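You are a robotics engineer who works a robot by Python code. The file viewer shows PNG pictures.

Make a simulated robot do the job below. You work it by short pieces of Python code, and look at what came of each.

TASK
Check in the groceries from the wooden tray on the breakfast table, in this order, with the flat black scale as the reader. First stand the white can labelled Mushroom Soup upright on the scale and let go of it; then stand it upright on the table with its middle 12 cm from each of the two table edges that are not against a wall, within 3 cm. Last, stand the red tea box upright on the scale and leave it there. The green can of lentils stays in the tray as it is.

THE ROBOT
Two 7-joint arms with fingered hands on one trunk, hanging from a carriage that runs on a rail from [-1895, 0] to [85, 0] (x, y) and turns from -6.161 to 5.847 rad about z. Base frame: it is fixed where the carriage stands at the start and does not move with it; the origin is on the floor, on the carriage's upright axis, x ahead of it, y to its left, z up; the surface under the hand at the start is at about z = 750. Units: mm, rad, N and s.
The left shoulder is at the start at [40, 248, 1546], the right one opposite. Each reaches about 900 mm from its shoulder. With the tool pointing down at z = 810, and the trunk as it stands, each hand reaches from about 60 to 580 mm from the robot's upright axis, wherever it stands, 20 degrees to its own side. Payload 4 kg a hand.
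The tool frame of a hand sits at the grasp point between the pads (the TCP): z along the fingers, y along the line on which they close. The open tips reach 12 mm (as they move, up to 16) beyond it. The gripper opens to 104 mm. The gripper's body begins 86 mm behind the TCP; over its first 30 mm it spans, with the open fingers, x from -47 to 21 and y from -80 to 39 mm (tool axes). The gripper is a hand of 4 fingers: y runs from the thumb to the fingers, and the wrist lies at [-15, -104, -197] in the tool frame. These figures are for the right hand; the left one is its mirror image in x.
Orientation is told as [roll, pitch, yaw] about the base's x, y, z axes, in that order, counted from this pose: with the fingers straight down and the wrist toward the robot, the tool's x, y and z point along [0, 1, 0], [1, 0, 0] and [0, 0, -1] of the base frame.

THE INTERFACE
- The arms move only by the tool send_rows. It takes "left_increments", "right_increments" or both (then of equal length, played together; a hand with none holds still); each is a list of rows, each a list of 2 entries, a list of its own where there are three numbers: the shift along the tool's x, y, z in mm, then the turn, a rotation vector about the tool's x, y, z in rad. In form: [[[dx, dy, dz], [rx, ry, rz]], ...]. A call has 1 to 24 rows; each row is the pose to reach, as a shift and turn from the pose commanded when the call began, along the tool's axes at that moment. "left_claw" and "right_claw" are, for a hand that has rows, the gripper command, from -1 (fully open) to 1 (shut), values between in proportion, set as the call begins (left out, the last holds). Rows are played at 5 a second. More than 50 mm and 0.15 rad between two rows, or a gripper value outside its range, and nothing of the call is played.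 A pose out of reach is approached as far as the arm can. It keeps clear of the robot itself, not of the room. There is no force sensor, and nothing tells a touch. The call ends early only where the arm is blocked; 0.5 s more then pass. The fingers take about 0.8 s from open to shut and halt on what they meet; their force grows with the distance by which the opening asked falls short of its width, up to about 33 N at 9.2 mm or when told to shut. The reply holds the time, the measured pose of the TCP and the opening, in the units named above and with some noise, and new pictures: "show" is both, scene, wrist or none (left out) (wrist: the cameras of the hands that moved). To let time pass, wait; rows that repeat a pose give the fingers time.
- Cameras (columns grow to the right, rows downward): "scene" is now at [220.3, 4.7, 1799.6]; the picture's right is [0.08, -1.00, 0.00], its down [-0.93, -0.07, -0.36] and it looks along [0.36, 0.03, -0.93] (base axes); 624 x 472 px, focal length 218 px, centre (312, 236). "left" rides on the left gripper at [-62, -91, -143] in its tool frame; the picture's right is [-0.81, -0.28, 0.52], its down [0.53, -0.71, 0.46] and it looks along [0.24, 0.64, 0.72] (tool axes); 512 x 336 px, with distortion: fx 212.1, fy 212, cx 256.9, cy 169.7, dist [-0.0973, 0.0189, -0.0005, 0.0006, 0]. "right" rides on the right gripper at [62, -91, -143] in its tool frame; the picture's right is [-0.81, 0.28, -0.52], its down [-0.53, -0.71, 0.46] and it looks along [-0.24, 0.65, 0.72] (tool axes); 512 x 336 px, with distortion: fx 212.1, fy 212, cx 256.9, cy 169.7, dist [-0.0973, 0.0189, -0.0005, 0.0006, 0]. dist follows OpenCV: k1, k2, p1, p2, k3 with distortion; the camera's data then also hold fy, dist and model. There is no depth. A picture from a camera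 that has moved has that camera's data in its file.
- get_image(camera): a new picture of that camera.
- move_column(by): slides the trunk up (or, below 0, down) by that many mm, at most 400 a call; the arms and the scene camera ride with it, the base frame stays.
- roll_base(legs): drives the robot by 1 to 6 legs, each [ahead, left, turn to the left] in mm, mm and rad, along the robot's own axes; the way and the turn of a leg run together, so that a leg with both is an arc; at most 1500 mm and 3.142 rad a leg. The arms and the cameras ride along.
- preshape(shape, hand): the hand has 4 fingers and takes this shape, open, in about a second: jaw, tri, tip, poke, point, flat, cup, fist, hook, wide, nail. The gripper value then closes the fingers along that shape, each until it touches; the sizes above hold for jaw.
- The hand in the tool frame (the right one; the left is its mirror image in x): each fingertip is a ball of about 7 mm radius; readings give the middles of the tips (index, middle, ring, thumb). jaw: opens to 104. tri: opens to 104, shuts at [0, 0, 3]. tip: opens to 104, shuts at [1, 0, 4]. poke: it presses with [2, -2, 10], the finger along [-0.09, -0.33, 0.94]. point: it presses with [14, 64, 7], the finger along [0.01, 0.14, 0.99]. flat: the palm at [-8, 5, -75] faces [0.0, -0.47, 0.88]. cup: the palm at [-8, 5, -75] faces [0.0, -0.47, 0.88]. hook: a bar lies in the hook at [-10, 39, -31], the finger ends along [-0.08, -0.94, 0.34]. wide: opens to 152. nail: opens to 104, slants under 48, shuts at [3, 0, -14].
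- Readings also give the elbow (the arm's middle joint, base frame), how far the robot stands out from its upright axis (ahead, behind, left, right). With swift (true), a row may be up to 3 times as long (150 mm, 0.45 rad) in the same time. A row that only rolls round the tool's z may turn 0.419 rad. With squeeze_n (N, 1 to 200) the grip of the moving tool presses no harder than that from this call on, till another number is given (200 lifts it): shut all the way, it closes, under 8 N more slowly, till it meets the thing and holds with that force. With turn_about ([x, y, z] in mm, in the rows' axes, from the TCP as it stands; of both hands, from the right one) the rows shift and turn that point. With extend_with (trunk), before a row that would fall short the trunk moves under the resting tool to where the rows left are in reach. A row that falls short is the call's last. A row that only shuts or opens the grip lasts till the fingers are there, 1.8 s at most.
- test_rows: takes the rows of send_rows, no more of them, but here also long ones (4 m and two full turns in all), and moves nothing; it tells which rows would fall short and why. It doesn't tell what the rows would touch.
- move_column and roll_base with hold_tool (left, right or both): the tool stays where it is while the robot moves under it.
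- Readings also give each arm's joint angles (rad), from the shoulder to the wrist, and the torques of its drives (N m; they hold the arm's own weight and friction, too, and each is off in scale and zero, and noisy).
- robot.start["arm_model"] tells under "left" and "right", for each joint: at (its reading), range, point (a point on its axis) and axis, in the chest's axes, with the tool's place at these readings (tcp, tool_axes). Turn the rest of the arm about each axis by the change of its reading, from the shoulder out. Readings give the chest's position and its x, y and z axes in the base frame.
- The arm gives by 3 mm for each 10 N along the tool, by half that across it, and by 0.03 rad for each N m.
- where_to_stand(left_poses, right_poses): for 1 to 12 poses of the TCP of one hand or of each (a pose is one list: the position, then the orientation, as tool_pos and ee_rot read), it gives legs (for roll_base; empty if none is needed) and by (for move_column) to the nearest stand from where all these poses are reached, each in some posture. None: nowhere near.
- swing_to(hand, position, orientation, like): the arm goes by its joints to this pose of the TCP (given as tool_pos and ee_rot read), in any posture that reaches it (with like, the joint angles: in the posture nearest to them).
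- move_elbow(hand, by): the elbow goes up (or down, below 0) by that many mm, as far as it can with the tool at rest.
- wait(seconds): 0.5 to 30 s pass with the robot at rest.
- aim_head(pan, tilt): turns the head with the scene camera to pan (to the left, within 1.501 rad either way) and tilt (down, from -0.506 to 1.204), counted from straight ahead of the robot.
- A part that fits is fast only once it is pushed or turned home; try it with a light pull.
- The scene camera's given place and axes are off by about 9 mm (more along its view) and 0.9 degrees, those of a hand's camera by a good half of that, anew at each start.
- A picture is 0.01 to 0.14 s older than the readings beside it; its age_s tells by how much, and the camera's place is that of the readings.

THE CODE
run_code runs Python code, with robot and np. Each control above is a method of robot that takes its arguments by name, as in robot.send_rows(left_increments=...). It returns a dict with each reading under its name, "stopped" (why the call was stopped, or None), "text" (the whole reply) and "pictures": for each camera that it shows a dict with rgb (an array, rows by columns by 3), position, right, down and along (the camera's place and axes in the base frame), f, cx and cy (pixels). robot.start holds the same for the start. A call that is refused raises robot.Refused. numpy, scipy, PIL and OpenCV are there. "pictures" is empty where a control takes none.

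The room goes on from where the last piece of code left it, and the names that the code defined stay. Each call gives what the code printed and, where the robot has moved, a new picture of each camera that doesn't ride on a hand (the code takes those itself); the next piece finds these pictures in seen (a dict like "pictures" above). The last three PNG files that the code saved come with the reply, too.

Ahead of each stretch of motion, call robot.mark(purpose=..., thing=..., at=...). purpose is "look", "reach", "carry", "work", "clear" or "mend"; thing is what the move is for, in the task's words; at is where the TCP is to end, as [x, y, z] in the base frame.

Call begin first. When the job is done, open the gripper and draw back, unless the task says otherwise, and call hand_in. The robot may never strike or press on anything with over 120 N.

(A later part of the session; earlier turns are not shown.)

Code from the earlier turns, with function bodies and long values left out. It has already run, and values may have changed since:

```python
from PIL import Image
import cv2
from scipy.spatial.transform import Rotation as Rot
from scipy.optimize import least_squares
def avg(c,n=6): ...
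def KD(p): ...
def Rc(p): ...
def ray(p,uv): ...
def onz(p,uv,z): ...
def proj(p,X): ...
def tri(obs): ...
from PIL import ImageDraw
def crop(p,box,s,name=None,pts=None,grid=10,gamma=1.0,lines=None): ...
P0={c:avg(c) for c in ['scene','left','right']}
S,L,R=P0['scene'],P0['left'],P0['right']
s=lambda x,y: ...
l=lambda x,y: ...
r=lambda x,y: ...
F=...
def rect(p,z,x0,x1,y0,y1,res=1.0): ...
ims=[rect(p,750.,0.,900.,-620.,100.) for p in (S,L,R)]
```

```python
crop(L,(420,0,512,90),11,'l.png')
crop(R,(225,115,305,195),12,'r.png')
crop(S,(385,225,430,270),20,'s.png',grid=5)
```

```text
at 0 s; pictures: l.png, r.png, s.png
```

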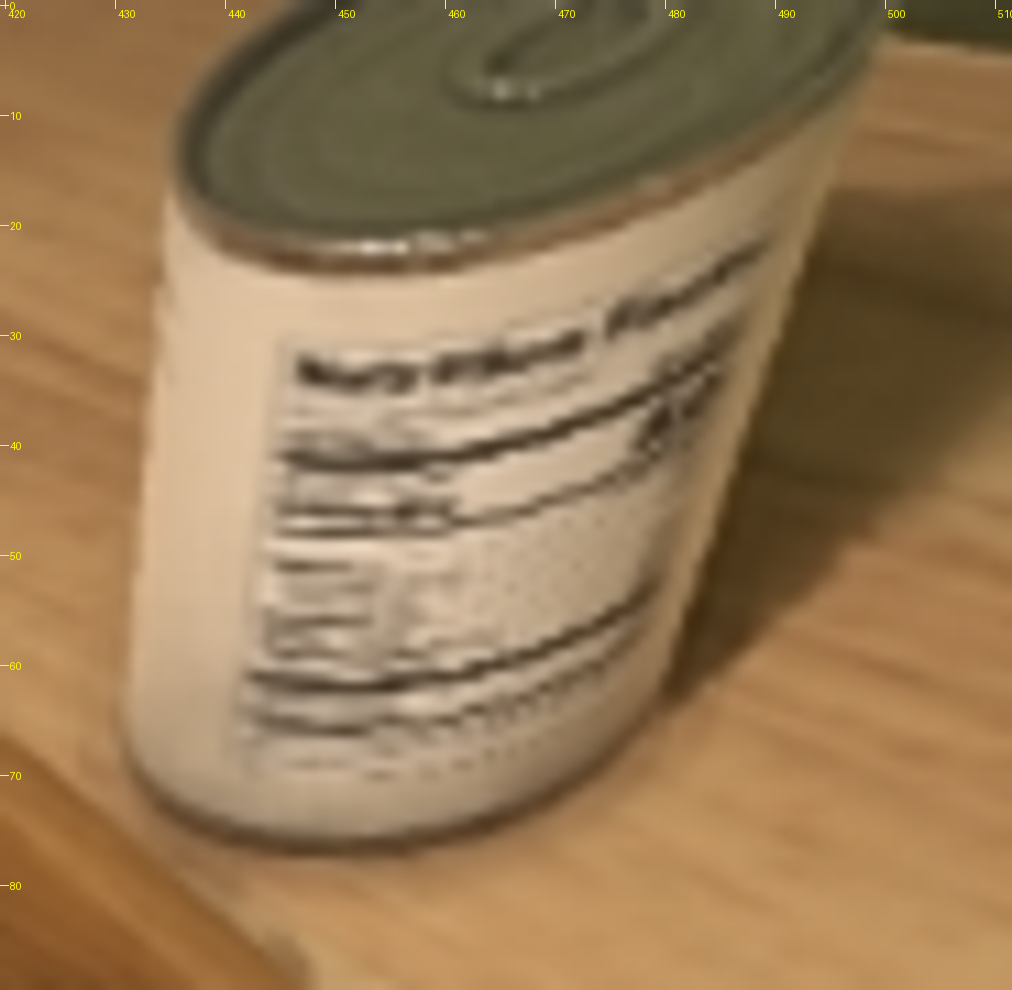

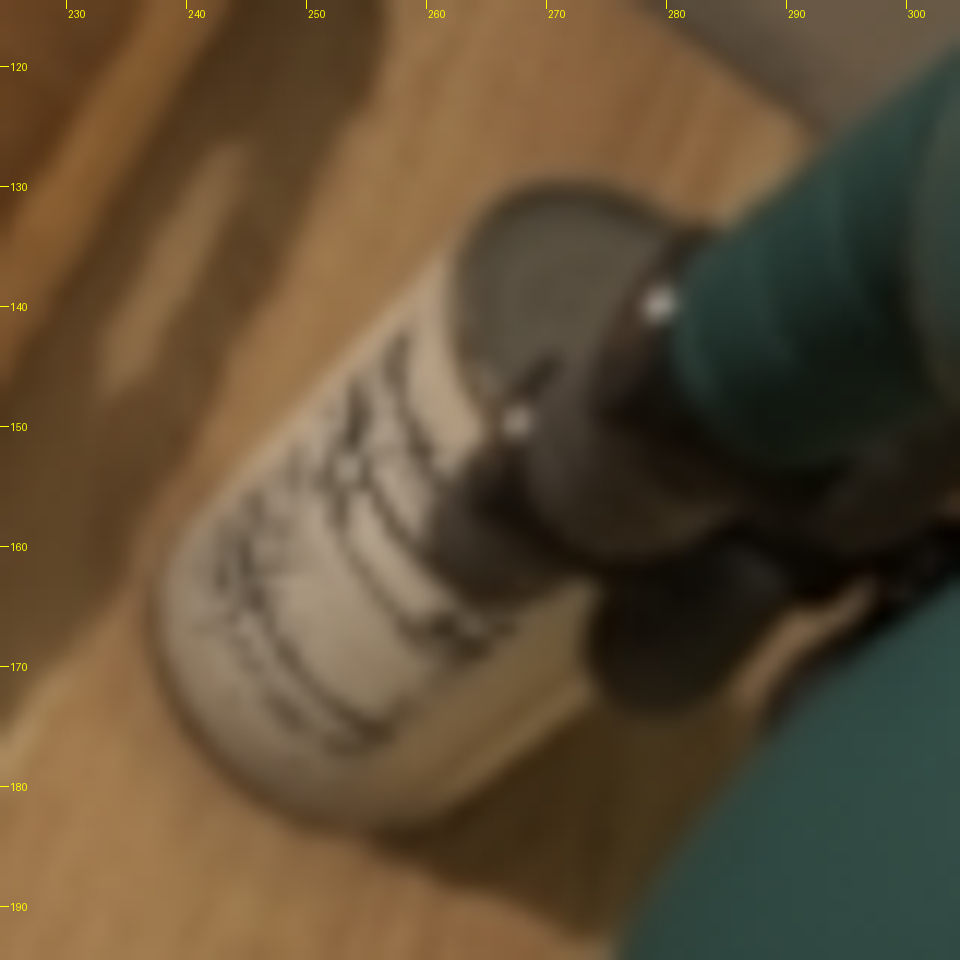

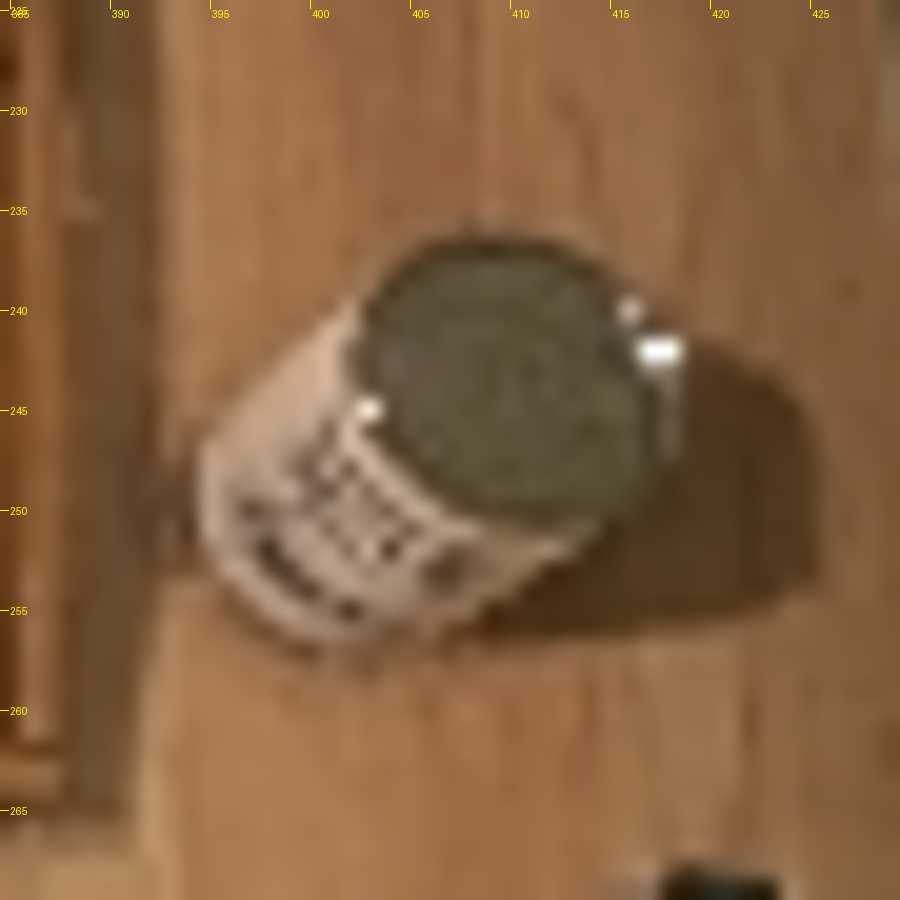

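```python
def cp(box,sc,pts): return [(box[0]+x/sc-.5,box[1]+y/sc-.5) for x,y in pts]
S['cam']='scene';L['cam']='left';R['cam']='right'
def corr(p,e):
    q=dict(p); Rm=Rc(p); q['position']=p['position']+Rm.T@e[:3]
    Rn=Rot.from_rotvec(e[3:]).as_matrix().T@Rm; q['right'],q['down'],q['along']=Rn; return q
PT={k:v for k,v in F.items() if k not in('soup top','lentil top','tray NRb')}
PT['knot']=[l(730,1268),s(325,722)]
ONT=['knot']
# circles: (name, level, picture, pixels)
CI=[('soup','top',L,cp((420,0),11,[(172,150),(205,70),(290,0),(220,225),(300,245),(400,250),(550,222),(700,168),(820,95),(880,30)])),
('soup','bot',L,cp((420,0),11,[(124,740),(160,805),(240,845),(340,857),(450,842),(560,800),(640,738)])),
('soup','top',R,cp((225,115),12,[(447,290),(470,222),(520,186),(580,180),(650,202),(460,360)])),
('soup','bot',R,cp((225,115),12,[(150,620),(170,700),(230,780),(310,828),(380,835)])),
('soup','top',S,cp((385,225),20,[(352,350),(385,275),(480,232),(580,250),(660,330),(682,420),(640,505),(550,532),(450,500),(375,425)])),
('soup','bot',S,cp((385,225),20,[(195,500),(215,580),(280,640),(360,662),(430,645)]))]
LI=[('left',[s(60,1030),s(122,416),s(86,790),l(55,912),l(197,1340)]),('right',[s(960,1128),s(860,120),s(900,500),r(1163,1052),r(1108,1340)]),
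('far',[s(860,120),s(650,105),l(440,145),l(620,2),r(1030,395),r(1165,500)]),('near',[s(60,1030),s(960,1128),s(520,1083)])]
def BA(PT,CI,LI,circ0,ONT,verbose=True,zprior=(750,4),extra=None):
    names=list(PT); cn=list(circ0)
    x0=np.concatenate([np.zeros(18),[750,45,840,60,-580,0]]+[circ0[c] for c in cn]+[tri(PT[k])[0] for k in names])
    sig={'scene':[6,6,12,.01,.01,.01],'left':[3.5,3.5,5,.006,.006,.006],'right':[3.5,3.5,5,.006,.006,.006]}
    def un(x):
        E={'scene':x[:6],'left':x[6:12],'right':x[12:18]}; T=x[18:24]
        C={c:x[24+5*i:29+5*i] for i,c in enumerate(cn)}; o=24+5*len(cn)
        X={k:x[o+3*i:o+3*i+3] for i,k in enumerate(names)}; return E,T,C,X
    def f(x):
        E,T,C,X=un(x); res=[]; cache={}
        def c_(p):
            if id(p) not in cache: cache[id(p)]=corr(p,E[p['cam']])
            return cache[id(p)]
        for c in E: res+=list(E[c]/sig[c])
        res.append((T[0]-zprior[0])/zprior[1])
        for k in names:
            for p,uv in PT[k]: res+=list((proj(c_(p),X[k])[0]-uv)/0.7)
            if k in ONT: res.append((X[k][2]-T[0])/0.5)
        for n,lev,p,px in CI:
            q=c_(p); cx,cy,rad,zb,h=C[n]; z=zb+(h if lev=='top' else 0)
            for uv in px:
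                W=onz(q,uv,z); d=W[:2]-[cx,cy]; Wc=np.array([*(np.array([cx,cy])+d/np.linalg.norm(d)*rad),z]); t=np.array([-d[1],d[0],0])/np.linalg.norm(d)
                a,b=proj(q,[Wc,Wc+t]); tt=(b-a)/np.linalg.norm(b-a); e=np.array(uv)-a
                res.append((e[0]*tt[1]-e[1]*tt[0])/0.8)
        for n in cn:
            if not n.endswith('*'): res.append((C[n][3]-T[0])/0.3)
        ca,sa=np.cos(T[5]),np.sin(T[5])
        for n,obs in LI:
            for p,uv in obs:
                q=c_(p); W=onz(q,uv,T[0]); d=np.linalg.norm(W-q['position']); xx=ca*W[0]+sa*W[1]; yy=-sa*W[0]+ca*W[1]
                res.append({'near':xx-T[1],'far':xx-T[2],'left':yy-T[3],'right':yy-T[4]}[n]/(d/215*0.9))
        if extra: res+=list(extra(E,T,C,X))
        return np.array(res)
    o=least_squares(f,x0,loss='soft_l1',x_scale='jac',max_nfev=40)
    E,T,C,X=un(o.x); sd=un(np.sqrt(np.diag(np.linalg.pinv(o.jac.T@o.jac))))
    if verbose:
        print('rms',np.sqrt(np.mean(o.fun**2)))
        for c in E: print(c,E[c][:3],np.degrees(E[c][3:]).round(2).tolist())
        print('table z,near,far,left,right',T[:5],'yaw',round(T[5],4),'sd',sd[1][:5])
        for c in C: print(c,C[c],sd[2][c])
        for k in X: print(k,X[k],sd[3][k])
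    return E,T,C,X
E,T,C,X=BA(PT,CI,LI,{'soup':[585,-430,37,750,110]},ONT)
R0=np.array([[0,1,0],[1,0,0],[0,0,-1.]]).T
def RR(rpy): return Rot.from_euler('xyz',rpy).as_matrix()@R0
def RL(yaw,lean=0.): return Rot.from_rotvec([0,-lean,0]).as_matrix()@RR([0,0,yaw])
CMD={h:(np.array(robot.start[h+'_tool_pos'],float),RR(robot.start[h+'_ee_rot'])) for h in('left','right')}
def rel(h,poses):
    p0,Rm=CMD[h]; return [[(Rm.T@(np.array(p,float)-p0)).round(2).tolist(),Rot.from_matrix(Rm.T@Q).as_rotvec().round(5).tolist()] for p,Q in poses]
for nm,poses in {'can':[([585,-430,920],RL(0)),([585,-430,830],RL(0))],'corner':[([335,-240,880],RL(0)),([165,-60,880],RL(0)),([165,-60,830],RL(0))],
 'corner hi':[([335,-240,1030],RL(0)),([165,-60,1030],RL(0)),([165,-60,980],RL(0))],'corner hi fw':[([250,-240,1030],RL(0)),([80,-60,1030],RL(0)),([80,-60,980],RL(0))]}.items():
    print(nm,robot.test_rows(right_increments=rel('right',poses))['text'])
```

```text
rms 0.6344976466920109
scene [ -0.2   2.4 -17.1] [-0.39, -0.09, -0.98]
left [-0.1 -0.5  8.8] [-0.32, -0.02, 0.09]
right [-0.3  1.1  0.3] [-0.11, 0.04, 0.3]
table z,near,far,left,right [ 752.2   37.2  834.1   59.1 -578. ] yaw -0.0022 sd [4.4 6.8 9.  5.2 7. ]
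soup [ 581.  -423.8   37.6  752.2  108.1] [5.1 4.4 0.7 4.4 1.6]
box FL [705.8 -85.4 842.5] [7.3 3.8 4.8]
box FR [ 707.6 -133.4  839. ] [7.6 3.6 5.2]
box NR [ 580.5 -133.4  841.4] [5.6 3.2 4.5]
box NL [578.7 -88.  844.2] [6.  3.7 4.9]
box bNR [ 577.6 -137.6  764.7] [5.9 3.3 5.7]
box bNL [579.3 -80.5 759.6] [6.1 3.7 6. ]
tray NR [ 493.6 -338.4  794.5] [5.3 4.6 7.7]
tray FR [ 796.4 -336.1  795.6] [8.9 4.6 5.7]
H [ 305.8 -158.   770.8] [3.9 3.  5.6]
r [ 344.2 -158.3  769.7] [4.  3.  5.5]
T [ 379.8 -333.   768.7] [ 5.5  3.8 12.5]
knot [ 263.6 -120.6  752.2] [4.2 3.1 4.4]
can right hand would fall short: row 2 (row 2: the arm is stretched; short by 40.0 mm and 0.0 rad; the last pose is in reach with the trunk moved by -150.0 mm; with extend_with the robot looks for a place from which the rows are in reach)
right fingertips at the last pose, as now bent (base frame): [[643.0, -424.0, 828.0], [644.0, -441.0, 827.0], [644.0, -458.0, 831.0], [526.0, -430.0, 829.0]]
corner every row is in reach
right fingertips at the last pose, as now bent (base frame): [[224.0, -53.0, 828.0], [224.0, -70.0, 827.0], [224.0, -87.0, 831.0], [107.0, -59.0, 829.0]]
corner hi every row is in reach
right fingertips at the last pose, as now bent (base frame): [[224.0, -53.0, 978.0], [225.0, -70.0, 977.0], [225.0, -87.0, 981.0], [107.0, -59.0, 979.0]]
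corner hi fw every row is in reach
right fingertips at the last pose, as now bent (base frame): [[139.0, -53.0, 978.0], [140.0, -70.0, 977.0], [140.0, -87.0, 981.0], [22.0, -59.0, 979.0]]
at 0 s; pictures: scene
```

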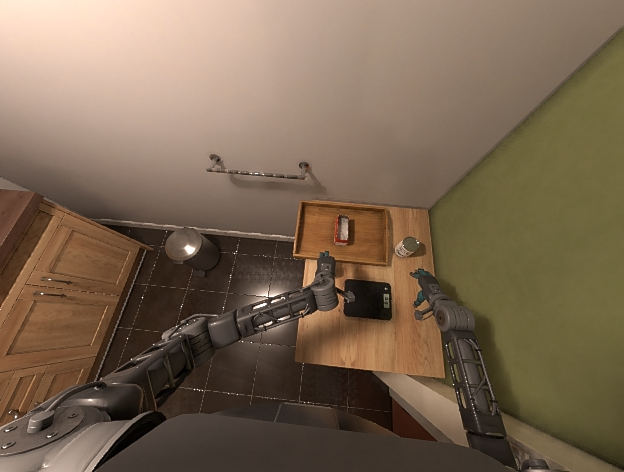

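```python
def tst(h,poses,bx,by):
    t=robot.test_rows(**{h+'_increments':rel(h,[(np.array(p)+[-bx,0,-by],Q) for p,Q in poses])})['text']
    return t.split('\n')[0]
for bx,by in [(85,-150),(85,-200),(0,-200),(0,-250),(85,-100)]:
    for ln in (0,0.3,0.5):
        a=tst('left',[([640,-110,910],RL(-np.pi/2,ln)),([640,-110,805],RL(-np.pi/2,ln)),([640,-110,900],RL(-np.pi/2,ln)),([335,-230,880],RL(-np.pi/2,ln)),([335,-230,815],RL(-np.pi/2,ln))],bx,by)
        b=tst('right',[([640,-110,910],RL(np.pi/2,ln)),([640,-110,805],RL(np.pi/2,ln)),([640,-110,900],RL(np.pi/2,ln)),([335,-230,880],RL(np.pi/2,ln)),([335,-230,815],RL(np.pi/2,ln))],bx,by)
        print(bx,by,ln,'\n  L',a[:150],'\n  R',b[:150])
    print('  can',tst('right',[([581,-424,900],RL(0)),([581,-424,825],RL(0)),([335,-230,850],RL(0)),([157,-60,825],RL(0)),([157,-60,920],RL(0))],bx,by))
```

```text
85 -150 0 
  L left hand would fall short: row 2, 3 (row 2: the arm is stretched; short by 54.0 mm and 0.0 rad; another posture of the arm reaches the last pose; wit 
  R every row is in reach
85 -150 0.3 
  L every row is in reach 
  R every row is in reach
85 -150 0.5 
  L every row is in reach 
  R every row is in reach
  can every row is in reach
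85 -200 0 
  L left hand would fall short: row 2 (row 2: the arm is stretched; short by 4.0 mm and 0.0 rad; another posture of the arm reaches the last pose; with ex 
  R every row is in reach
85 -200 0.3 
  L every row is in reach 
  R every row is in reach
85 -200 0.5 
  L every row is in reach 
  R every row is in reach
  can every row is in reach
0 -200 0 
  L left hand would fall short: row 1, 2, 3, 4 (row 1: the arm is stretched; short by 24.0 mm and 0.122 rad; another posture of the arm reaches the last p 
  R right hand would fall short: row 2, 3 (row 2: the arm is stretched; short by 57.0 mm and 0.0 rad; another posture of the arm reaches the last pose; wi
0 -200 0.3 
  L left hand would fall short: row 2, 3 (row 2: the arm is stretched; short by 53.0 mm and 0.0 rad; another posture of the arm reaches the last pose; wit 
  R every row is in reach
0 -200 0.5 
  L every row is in reach 
  R every row is in reach
  can every row is in reach
0 -250 0 
  L left hand would fall short: row 1, 2, 3 (row 1: the arm is stretched; short by 12.0 mm and 0.052 rad; another posture of the arm reaches the last pose 
  R right hand would fall short: row 2 (row 2: the arm is stretched; short by 6.0 mm and 0.0 rad; another posture of the arm reaches the last pose; with e
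0 -250 0.3 
  L every row is in reach 
  R every row is in reach
0 -250 0.5 
  L every row is in reach 
  R every row is in reach
  can right hand would fall short: row 5 (row 5: joint 4 at its end (1 is at the shoulder); short by 27.0 mm and 0.0 rad; no clear posture reaches the last pose from here; it does with the tool turned by [0.0, -0.262, 0.0] rad about the base axes; with extend_with the robot looks for a place from which the rows are in reach)
85 -100 0 
  L left hand would fall short: row 2, 3 (row 2: the arm is stretched; short by 103.0 mm and 0.0 rad; another posture of the arm reaches the last pose; wi 
  R right hand would fall short: row 2 (row 2: the arm is stretched; short by 20.0 mm and 0.0 rad; another posture of the arm reaches the last pose; with 
85 -100 0.3 
  L left hand would fall short: row 2 (row 2: the arm is stretched; short by 30.0 mm and 0.0 rad; another posture of the arm reaches the last pose; with e 
  R every row is in reach
85 -100 0.5 
  L left hand would fall short: row 2 (row 2: joint 3 at its end (1 is at the shoulder); short by 6.0 mm and 0.0 rad; another posture of the arm reaches t 
  R every row is in reach
  can every row is in reach
at 0 s; pictures: scene
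```

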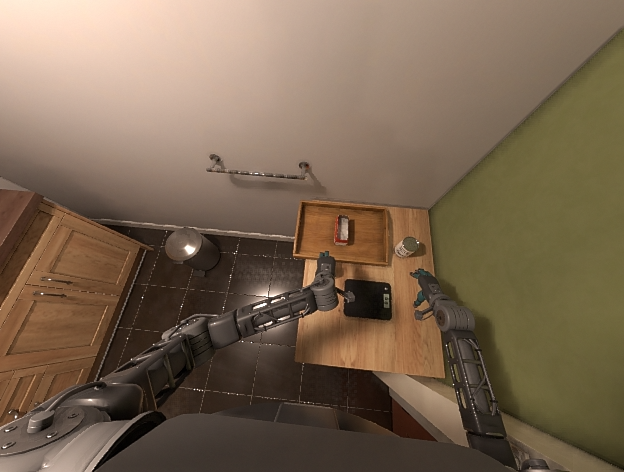

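```python
def brief(r):
    print('stopped',r['stopped'],'t',r['time'])
    for h in('left','right'):
        if h+'_tool_pos' in r: print(h,r[h+'_tool_pos'],r[h+'_ee_rot'],'open',r[h+'_opening'],'elbow',r[h+'_elbow'],'q',r[h+'_joint angles'])
    print(r.get('robot x, y, heading'),r.get('chest position'),r.get('stands out'))
robot.mark(purpose='reach',thing='white can labelled Mushroom Soup',at=[581,-420,832])
r1=robot.roll_base(legs=[[80,0,0]]); brief(r1)
P1={c:avg(c,4) for c in ['scene','left','right']}
if r1['stopped'] is None:
    r2=robot.move_column(by=-150,hold_tool='both'); brief(r2)
    P2={c:avg(c,4) for c in ['scene','left','right']}
    crop(P2['left'],(0,0,512,336),3,'l.png',grid=20); crop(P2['right'],(0,0,512,336),3,'r.png',grid=20)
```

```text
stopped None t 1.3
left [466.7, -41.1, 984.9] [0.0, 0.0, 0.0] open 103.7 elbow [209.6, 286.5, 1236.5] q [0.243, 0.206, -1.175, 1.595, -0.309, -1.262, 1.262]
right [435.0, -371.8, 978.2] [-0.002, -0.001, 0.0] open 103.6 elbow [-6.0, -379.4, 1277.8] q [-0.543, 0.41, 0.117, 1.878, 0.401, -0.71, 0.03]
[79.0, -0.1, -0.003] [80.0, 0.3, 1547.2] [463.0, 151.0, 358.0, 449.0]
stopped the arm was blocked; the commanded pose is now the measured one t 2.9
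left [469.2, -41.3, 986.9] [-0.001, 0.0, 0.0] open 103.7 elbow [213.1, 293.7, 1192.7] q [0.251, 0.223, -1.155, 1.724, -0.278, -1.368, 1.208]
right [434.7, -375.5, 978.0] [-0.006, 0.002, 0.001] open 103.6 elbow [-15.5, -391.9, 1242.3] q [-0.586, 0.435, 0.166, 2.014, 0.412, -0.812, 0.061]
[79.4, -0.1, -0.003] [80.6, -0.1, 1502.7] [463.0, 160.0, 359.0, 457.0]
at 3 s; pictures: scene, l.png, r.png
```

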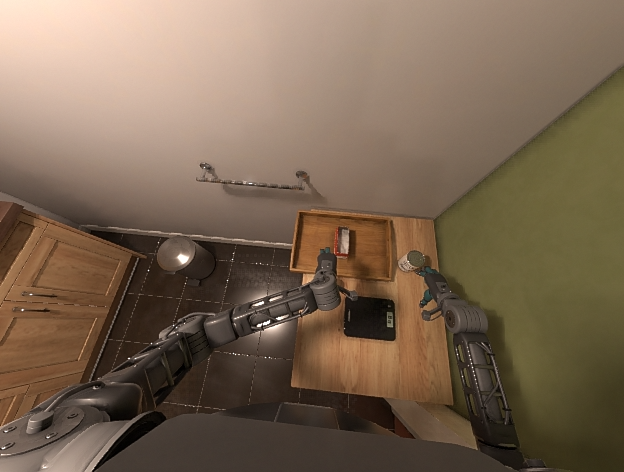

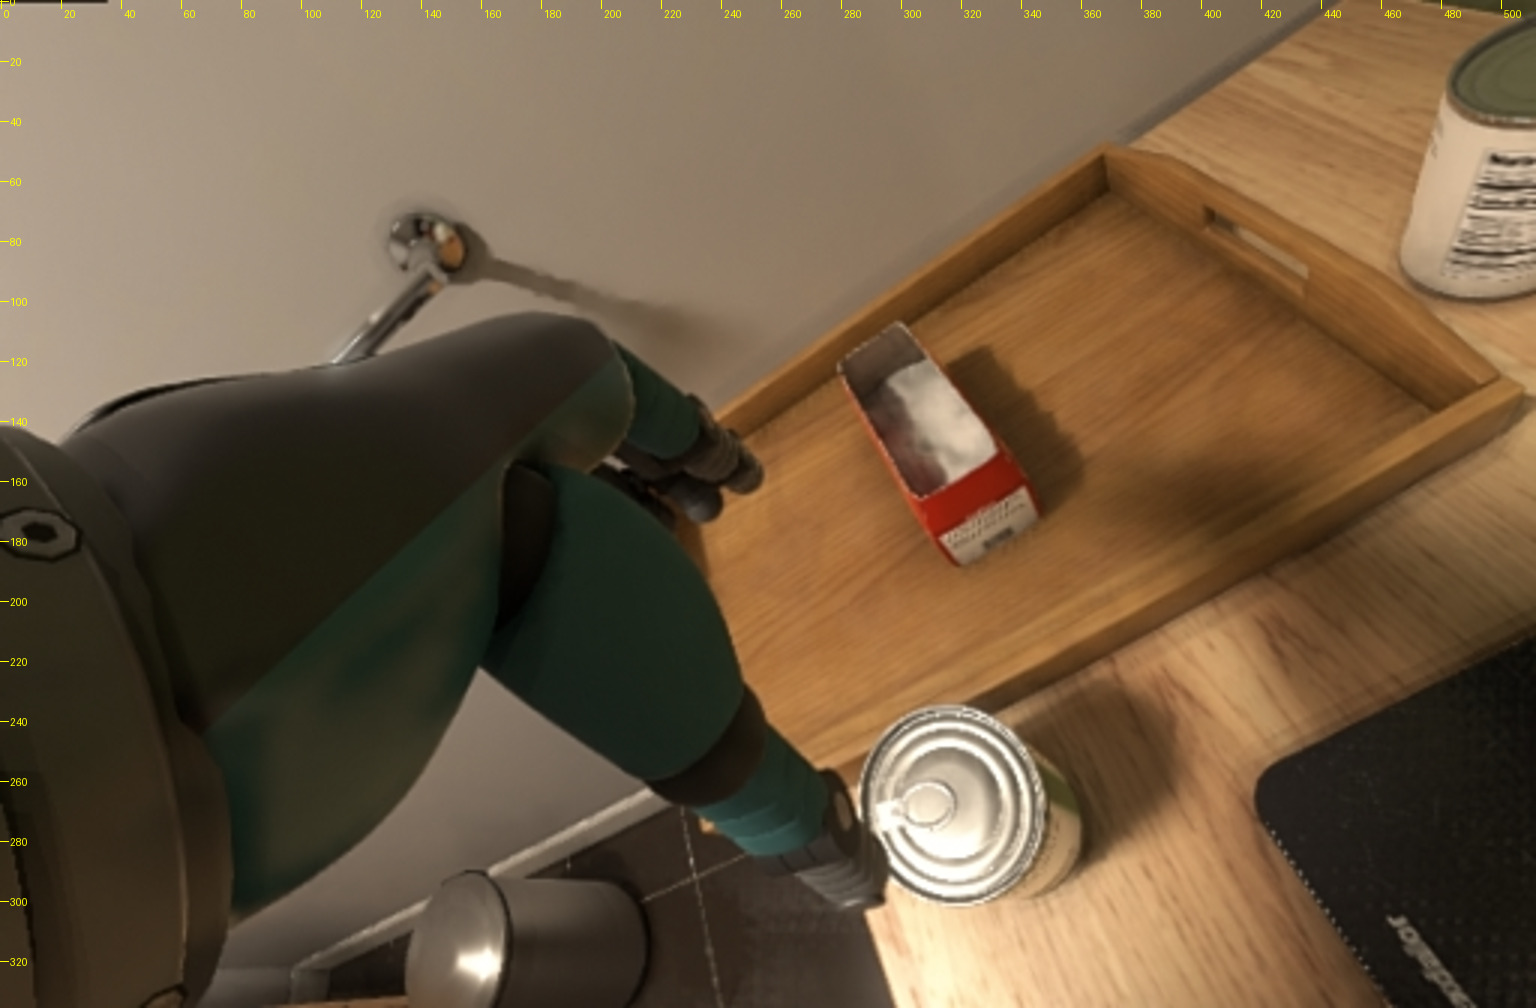

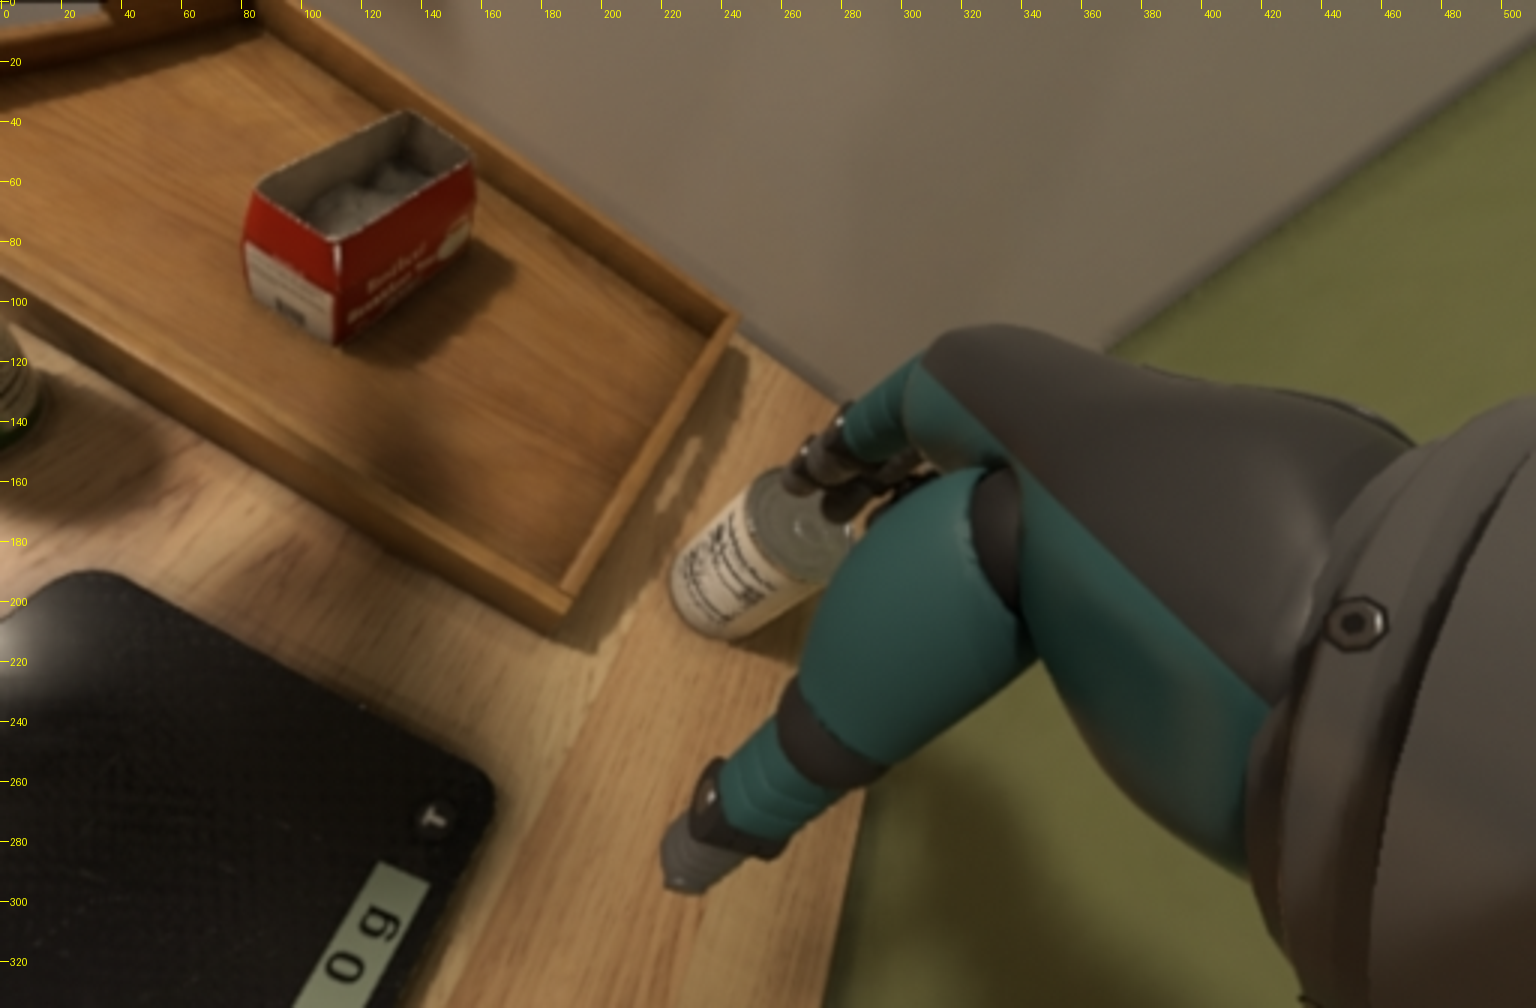

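```python
print(r1['text']); print(r2['text'])
for P in (P1,P2):
    for c in P: P[c]['cam']=c
print(P1['scene']['position'],P2['scene']['position'])
a=crop(P0['scene'],(200,340,624,472),3,gamma=0.6,grid=20);b=crop(P1['scene'],(200,340,624,472),3,gamma=0.6,grid=20);c=crop(P2['scene'],(200,340,624,472),3,gamma=0.6,grid=20)
Image.fromarray(np.vstack([np.array(a),np.array(b),np.array(c)])).save('s.png')
```

```text
time: 1.3
left_tool_pos: [466.7, -41.1, 984.9]
left_ee_rot: [0.0, 0.0, 0.0]
left_opening: 103.7
left_shape: jaw
left_fingertips: [[-5.9, 58.3, 2.3], [11.3, 59.1, 3.9], [27.8, 60.3, 0.0], [0.1, -58.9, 2.0]]
left_joint angles: [0.243, 0.206, -1.175, 1.595, -0.309, -1.262, 1.262]
left_joint torques: [5.45, -5.66, 1.95, 8.95, -0.93, 0.39, -0.12]
left_elbow: [209.6, 286.5, 1236.5]
right_tool_pos: [435.0, -371.8, 978.2]
right_ee_rot: [-0.002, -0.001, 0.0]
right_opening: 103.6
right_shape: jaw
right_fingertips: [[6.0, 57.9, 3.3], [-11.3, 58.8, 4.4], [-27.2, 59.0, -0.2], [0.5, -60.0, 2.4]]
right_joint angles: [-0.543, 0.41, 0.117, 1.878, 0.401, -0.71, 0.03]
right_joint torques: [1.38, 5.44, 4.05, 6.63, 0.03, 0.74, 0.01]
right_elbow: [-6.0, -379.4, 1277.8]
trunk travel left (down, up): [-748.0, 15.0]
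robot x, y, heading: [79.0, -0.1, -0.003]
stands out: [463.0, 151.0, 358.0, 449.0]
chest position: [80.0, 0.3, 1547.2]
chest axes: [[1.0, 0.0, 0.0002], [0.0, 1.0, 0.0], [-0.0002, 0.0, 1.0]]
head pan, tilt: [0.077, 1.201]
time: 2.9
left_tool_pos: [469.2, -41.3, 986.9]
left_ee_rot: [-0.001, 0.0, 0.0]
left_opening: 103.7
left_shape: jaw
left_fingertips: [[-5.9, 58.3, 2.3], [11.3, 59.1, 3.9], [27.8, 60.3, 0.0], [0.1, -58.9, 2.0]]
left_joint angles: [0.251, 0.223, -1.155, 1.724, -0.278, -1.368, 1.208]
left_joint torques: [5.5, -5.48, 2.02, 9.18, -0.87, 0.3, -0.16]
left_elbow: [213.1, 293.7, 1192.7]
right_tool_pos: [434.7, -375.5, 978.0]
right_ee_rot: [-0.006, 0.002, 0.001]
right_opening: 103.6
right_shape: jaw
right_fingertips: [[6.0, 57.9, 3.3], [-11.3, 58.8, 4.4], [-27.2, 59.0, -0.2], [0.5, -60.0, 2.4]]
right_joint angles: [-0.586, 0.435, 0.166, 2.014, 0.412, -0.812, 0.061]
right_joint torques: [2.58, 2.65, 3.57, 6.39, 0.03, 0.74, 0.02]
right_elbow: [-15.5, -391.9, 1242.3]
trunk travel left (down, up): [-706.0, 57.0]
robot x, y, heading: [79.4, -0.1, -0.003]
stands out: [463.0, 160.0, 359.0, 457.0]
chest position: [80.6, -0.1, 1502.7]
chest axes: [[1.0, 0.0002, 0.0004], [-0.0002, 1.0, -0.0007], [-0.0004, 0.0007, 1.0]]
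head pan, tilt: [0.077, 1.201]
stopped: the arm was blocked; the commanded pose is now the measured one
[ 300.5    4.7 1799.6] [ 301.     4.4 1757.1]
at 3 s; pictures: s.png
```

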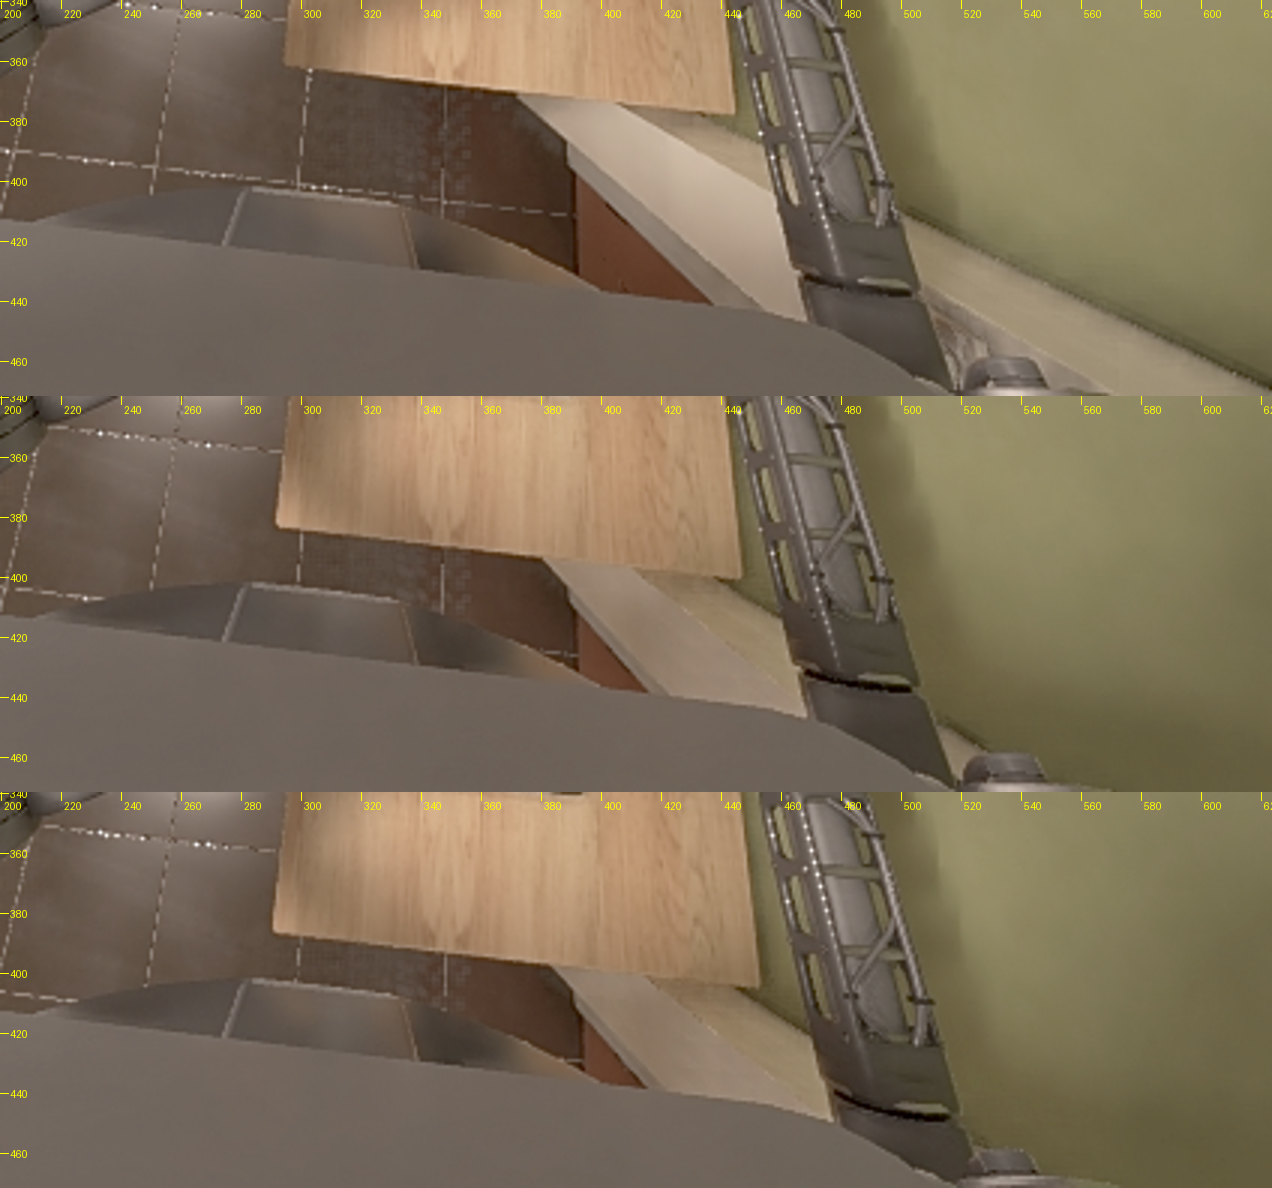

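```python
robot.mark(purpose='mend',thing='right elbow, clear of the furniture at the right wall',at=[435,-375,1003])
r3=robot.move_column(by=25); brief(r3); print(r3['right_joint torques'])
robot.mark(purpose='look',thing='furniture beside the right elbow',at=[435,-375,1003])
r4=robot.aim_head(pan=-1.35,tilt=1.0); print(r4['right_joint torques'])
H1=avg('scene',4); H1['cam']='scene'; print({k:v for k,v in H1.items() if k!='rgb'})
crop(H1,(0,0,624,472),2,'s.png',grid=20,gamma=0.75)
```

```text
stopped None t 3.9
left [466.8, -40.8, 1011.3] [0.0, 0.0, 0.0] open 103.7 elbow [211.4, 294.2, 1217.0] q [0.253, 0.225, -1.154, 1.731, -0.274, -1.374, 1.204]
right [434.9, -374.1, 1002.5] [-0.004, 0.002, -0.001] open 103.6 elbow [-17.6, -389.4, 1264.0] q [-0.588, 0.436, 0.169, 2.021, 0.415, -0.815, 0.065]
[79.3, -0.1, -0.003] [80.0, -0.0, 1526.0] [463.0, 161.0, 360.0, 457.0]
[0.69, 6.56, 4.39, 6.89, 0.11, 0.64, 0.06]
[1.16, 6.04, 4.25, 6.67, 0.0, 0.74, 0.02]
{'position': array([ 257.2,  -74.6, 1793.7]), 'right': array([-1. , -0.2,  0. ]), 'down': array([-0.2,  0.8, -0.5]), 'along': array([ 0.1, -0.5, -0.8]), 'f': 218.1, 'cx': 312.0, 'cy': 236.0, 'age_s': 0.125, 'cam': 'scene'}
at 6 s; pictures: scene, s.png
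```

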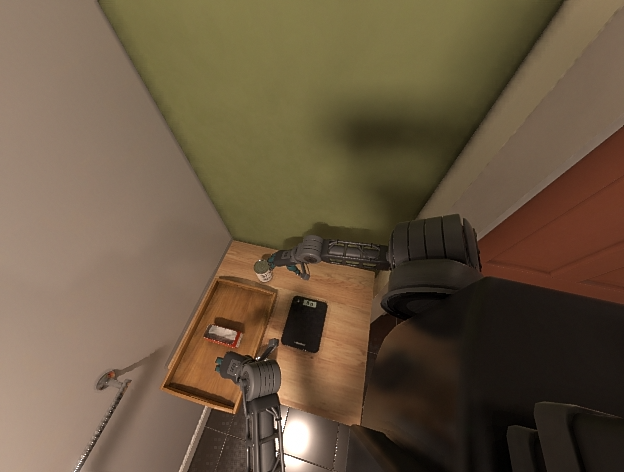

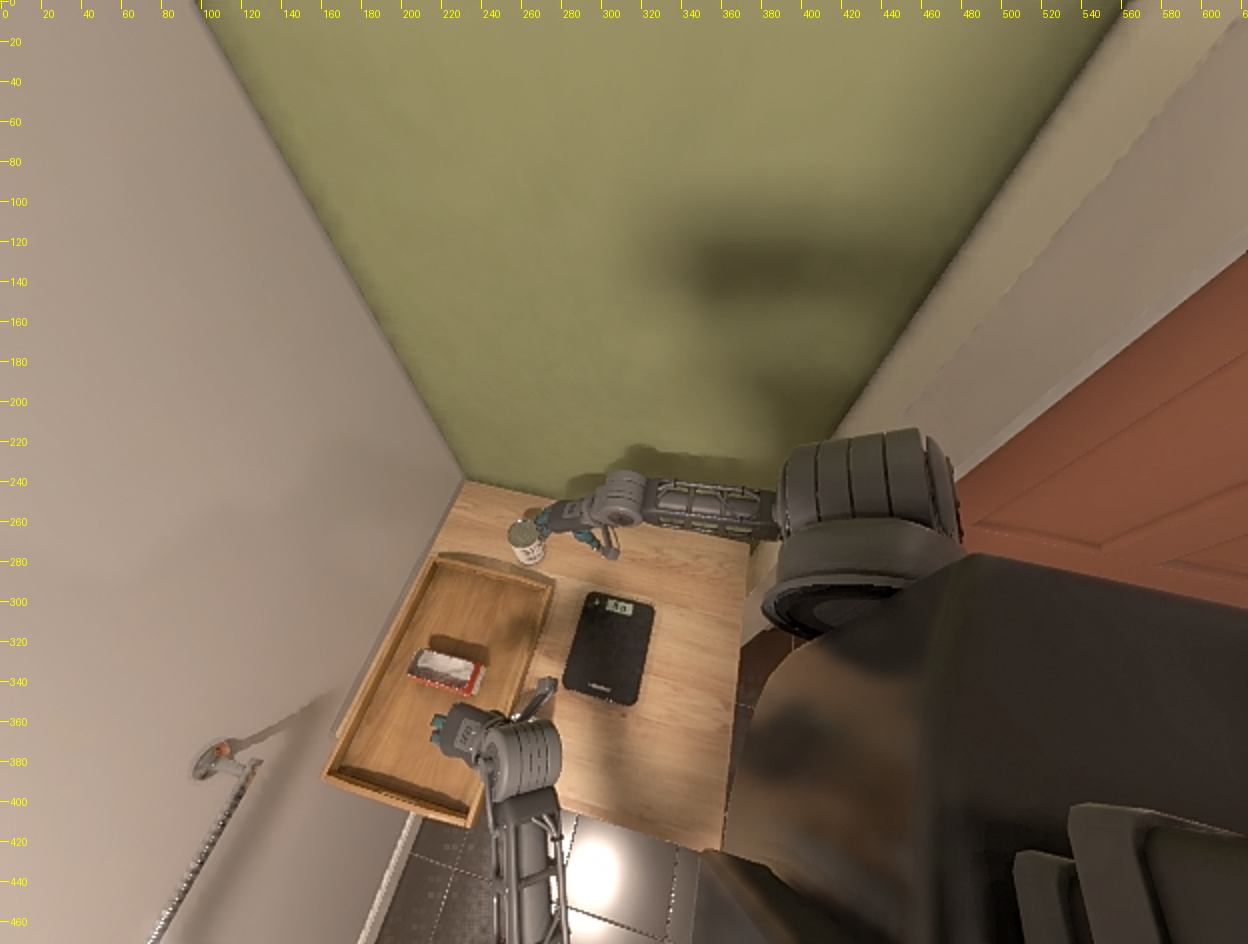

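```python
def az(p,uv):
    q=corr(p,E['scene']); d=ray(q,uv)[:2]; return q['position'][:2],d/np.linalg.norm(d)
def isect(obs):
    A=np.zeros((2,2));b=np.zeros(2)
    for p,uv in obs:
        o,d=az(p,uv);M=np.eye(2)-np.outer(d,d);A+=M;b+=M@o
    x=np.linalg.solve(A,b); return x,[round(float((x-az(p,uv)[0])[0]*az(p,uv)[1][1]-(x-az(p,uv)[0])[1]*az(p,uv)[1][0]),1) for p,uv in obs]
c0=lambda x,y:(P0['scene'],(200+x/3-.5,340+y/3-.5)); c1=lambda x,y:(P1['scene'],(200+x/3-.5,340+(y-396)/3-.5)); h1=lambda x,y:(H1,(x/2-.5,y/2-.5))
for k,o in {'E1':[c0(895,210),c0(1270,390),c1(942,715),c1(985,748),h1(830,432),h1(1122,0)],'E2':[c0(612,100),c0(775,190),c1(635,566),c1(805,696),h1(905,415),h1(1240,20)],
 'E3':[c0(518,92),c0(760,310),c1(542,557),c1(670,696),h1(955,465),h1(1248,230)],'E4':[c0(575,165),c0(712,302),c1(570,600),c1(645,691),h1(960,485),h1(1248,250)]}.items():
    print(k,isect(o),isect(o[:4])[0])
crop(P0['scene'],(440,380,624,472),7,'a.png',grid=20,gamma=0.7)
crop(H1,(340,150,560,370),5,'b.png',grid=20,gamma=0.6)
print(proj(corr(H1,E['scene']),[[-17,-389,1264],[-17,-450,1190],[-80,-430,1190]]),proj(corr(P0['scene'],E['scene']),[[-87,-381,1276],[-17,-450,1190],[-80,-430,1190]]))
```

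```text
E1 (array([  -7.6, -637.7]), [-0.6, 0.2, 1.6, -3.0, 2.8, -1.0]) [  -5.8 -632. ]
E2 (array([  18.6, -456.1]), [-2.6, 1.2, 4.2, 4.6, -4.1, -3.3]) [   2.9 -491.6]
E3 (array([ -85.8, -452.9]), [5.4, -6.5, 0.4, -1.4, 4.1, -2.1]) [ -80.5 -444.9]
E4 (array([-182.4, -535.9]), [3.2, -4.5, 4.0, -2.8, -3.5, 3.6]) [-185.1 -539.2]
[[435.  264.2]
 [422.5 257. ]
 [443.8 267. ]] [[511.4 520.8]
 [502.7 448.1]
 [499.5 484.5]]
at 6 s; pictures: a.png, b.png
```

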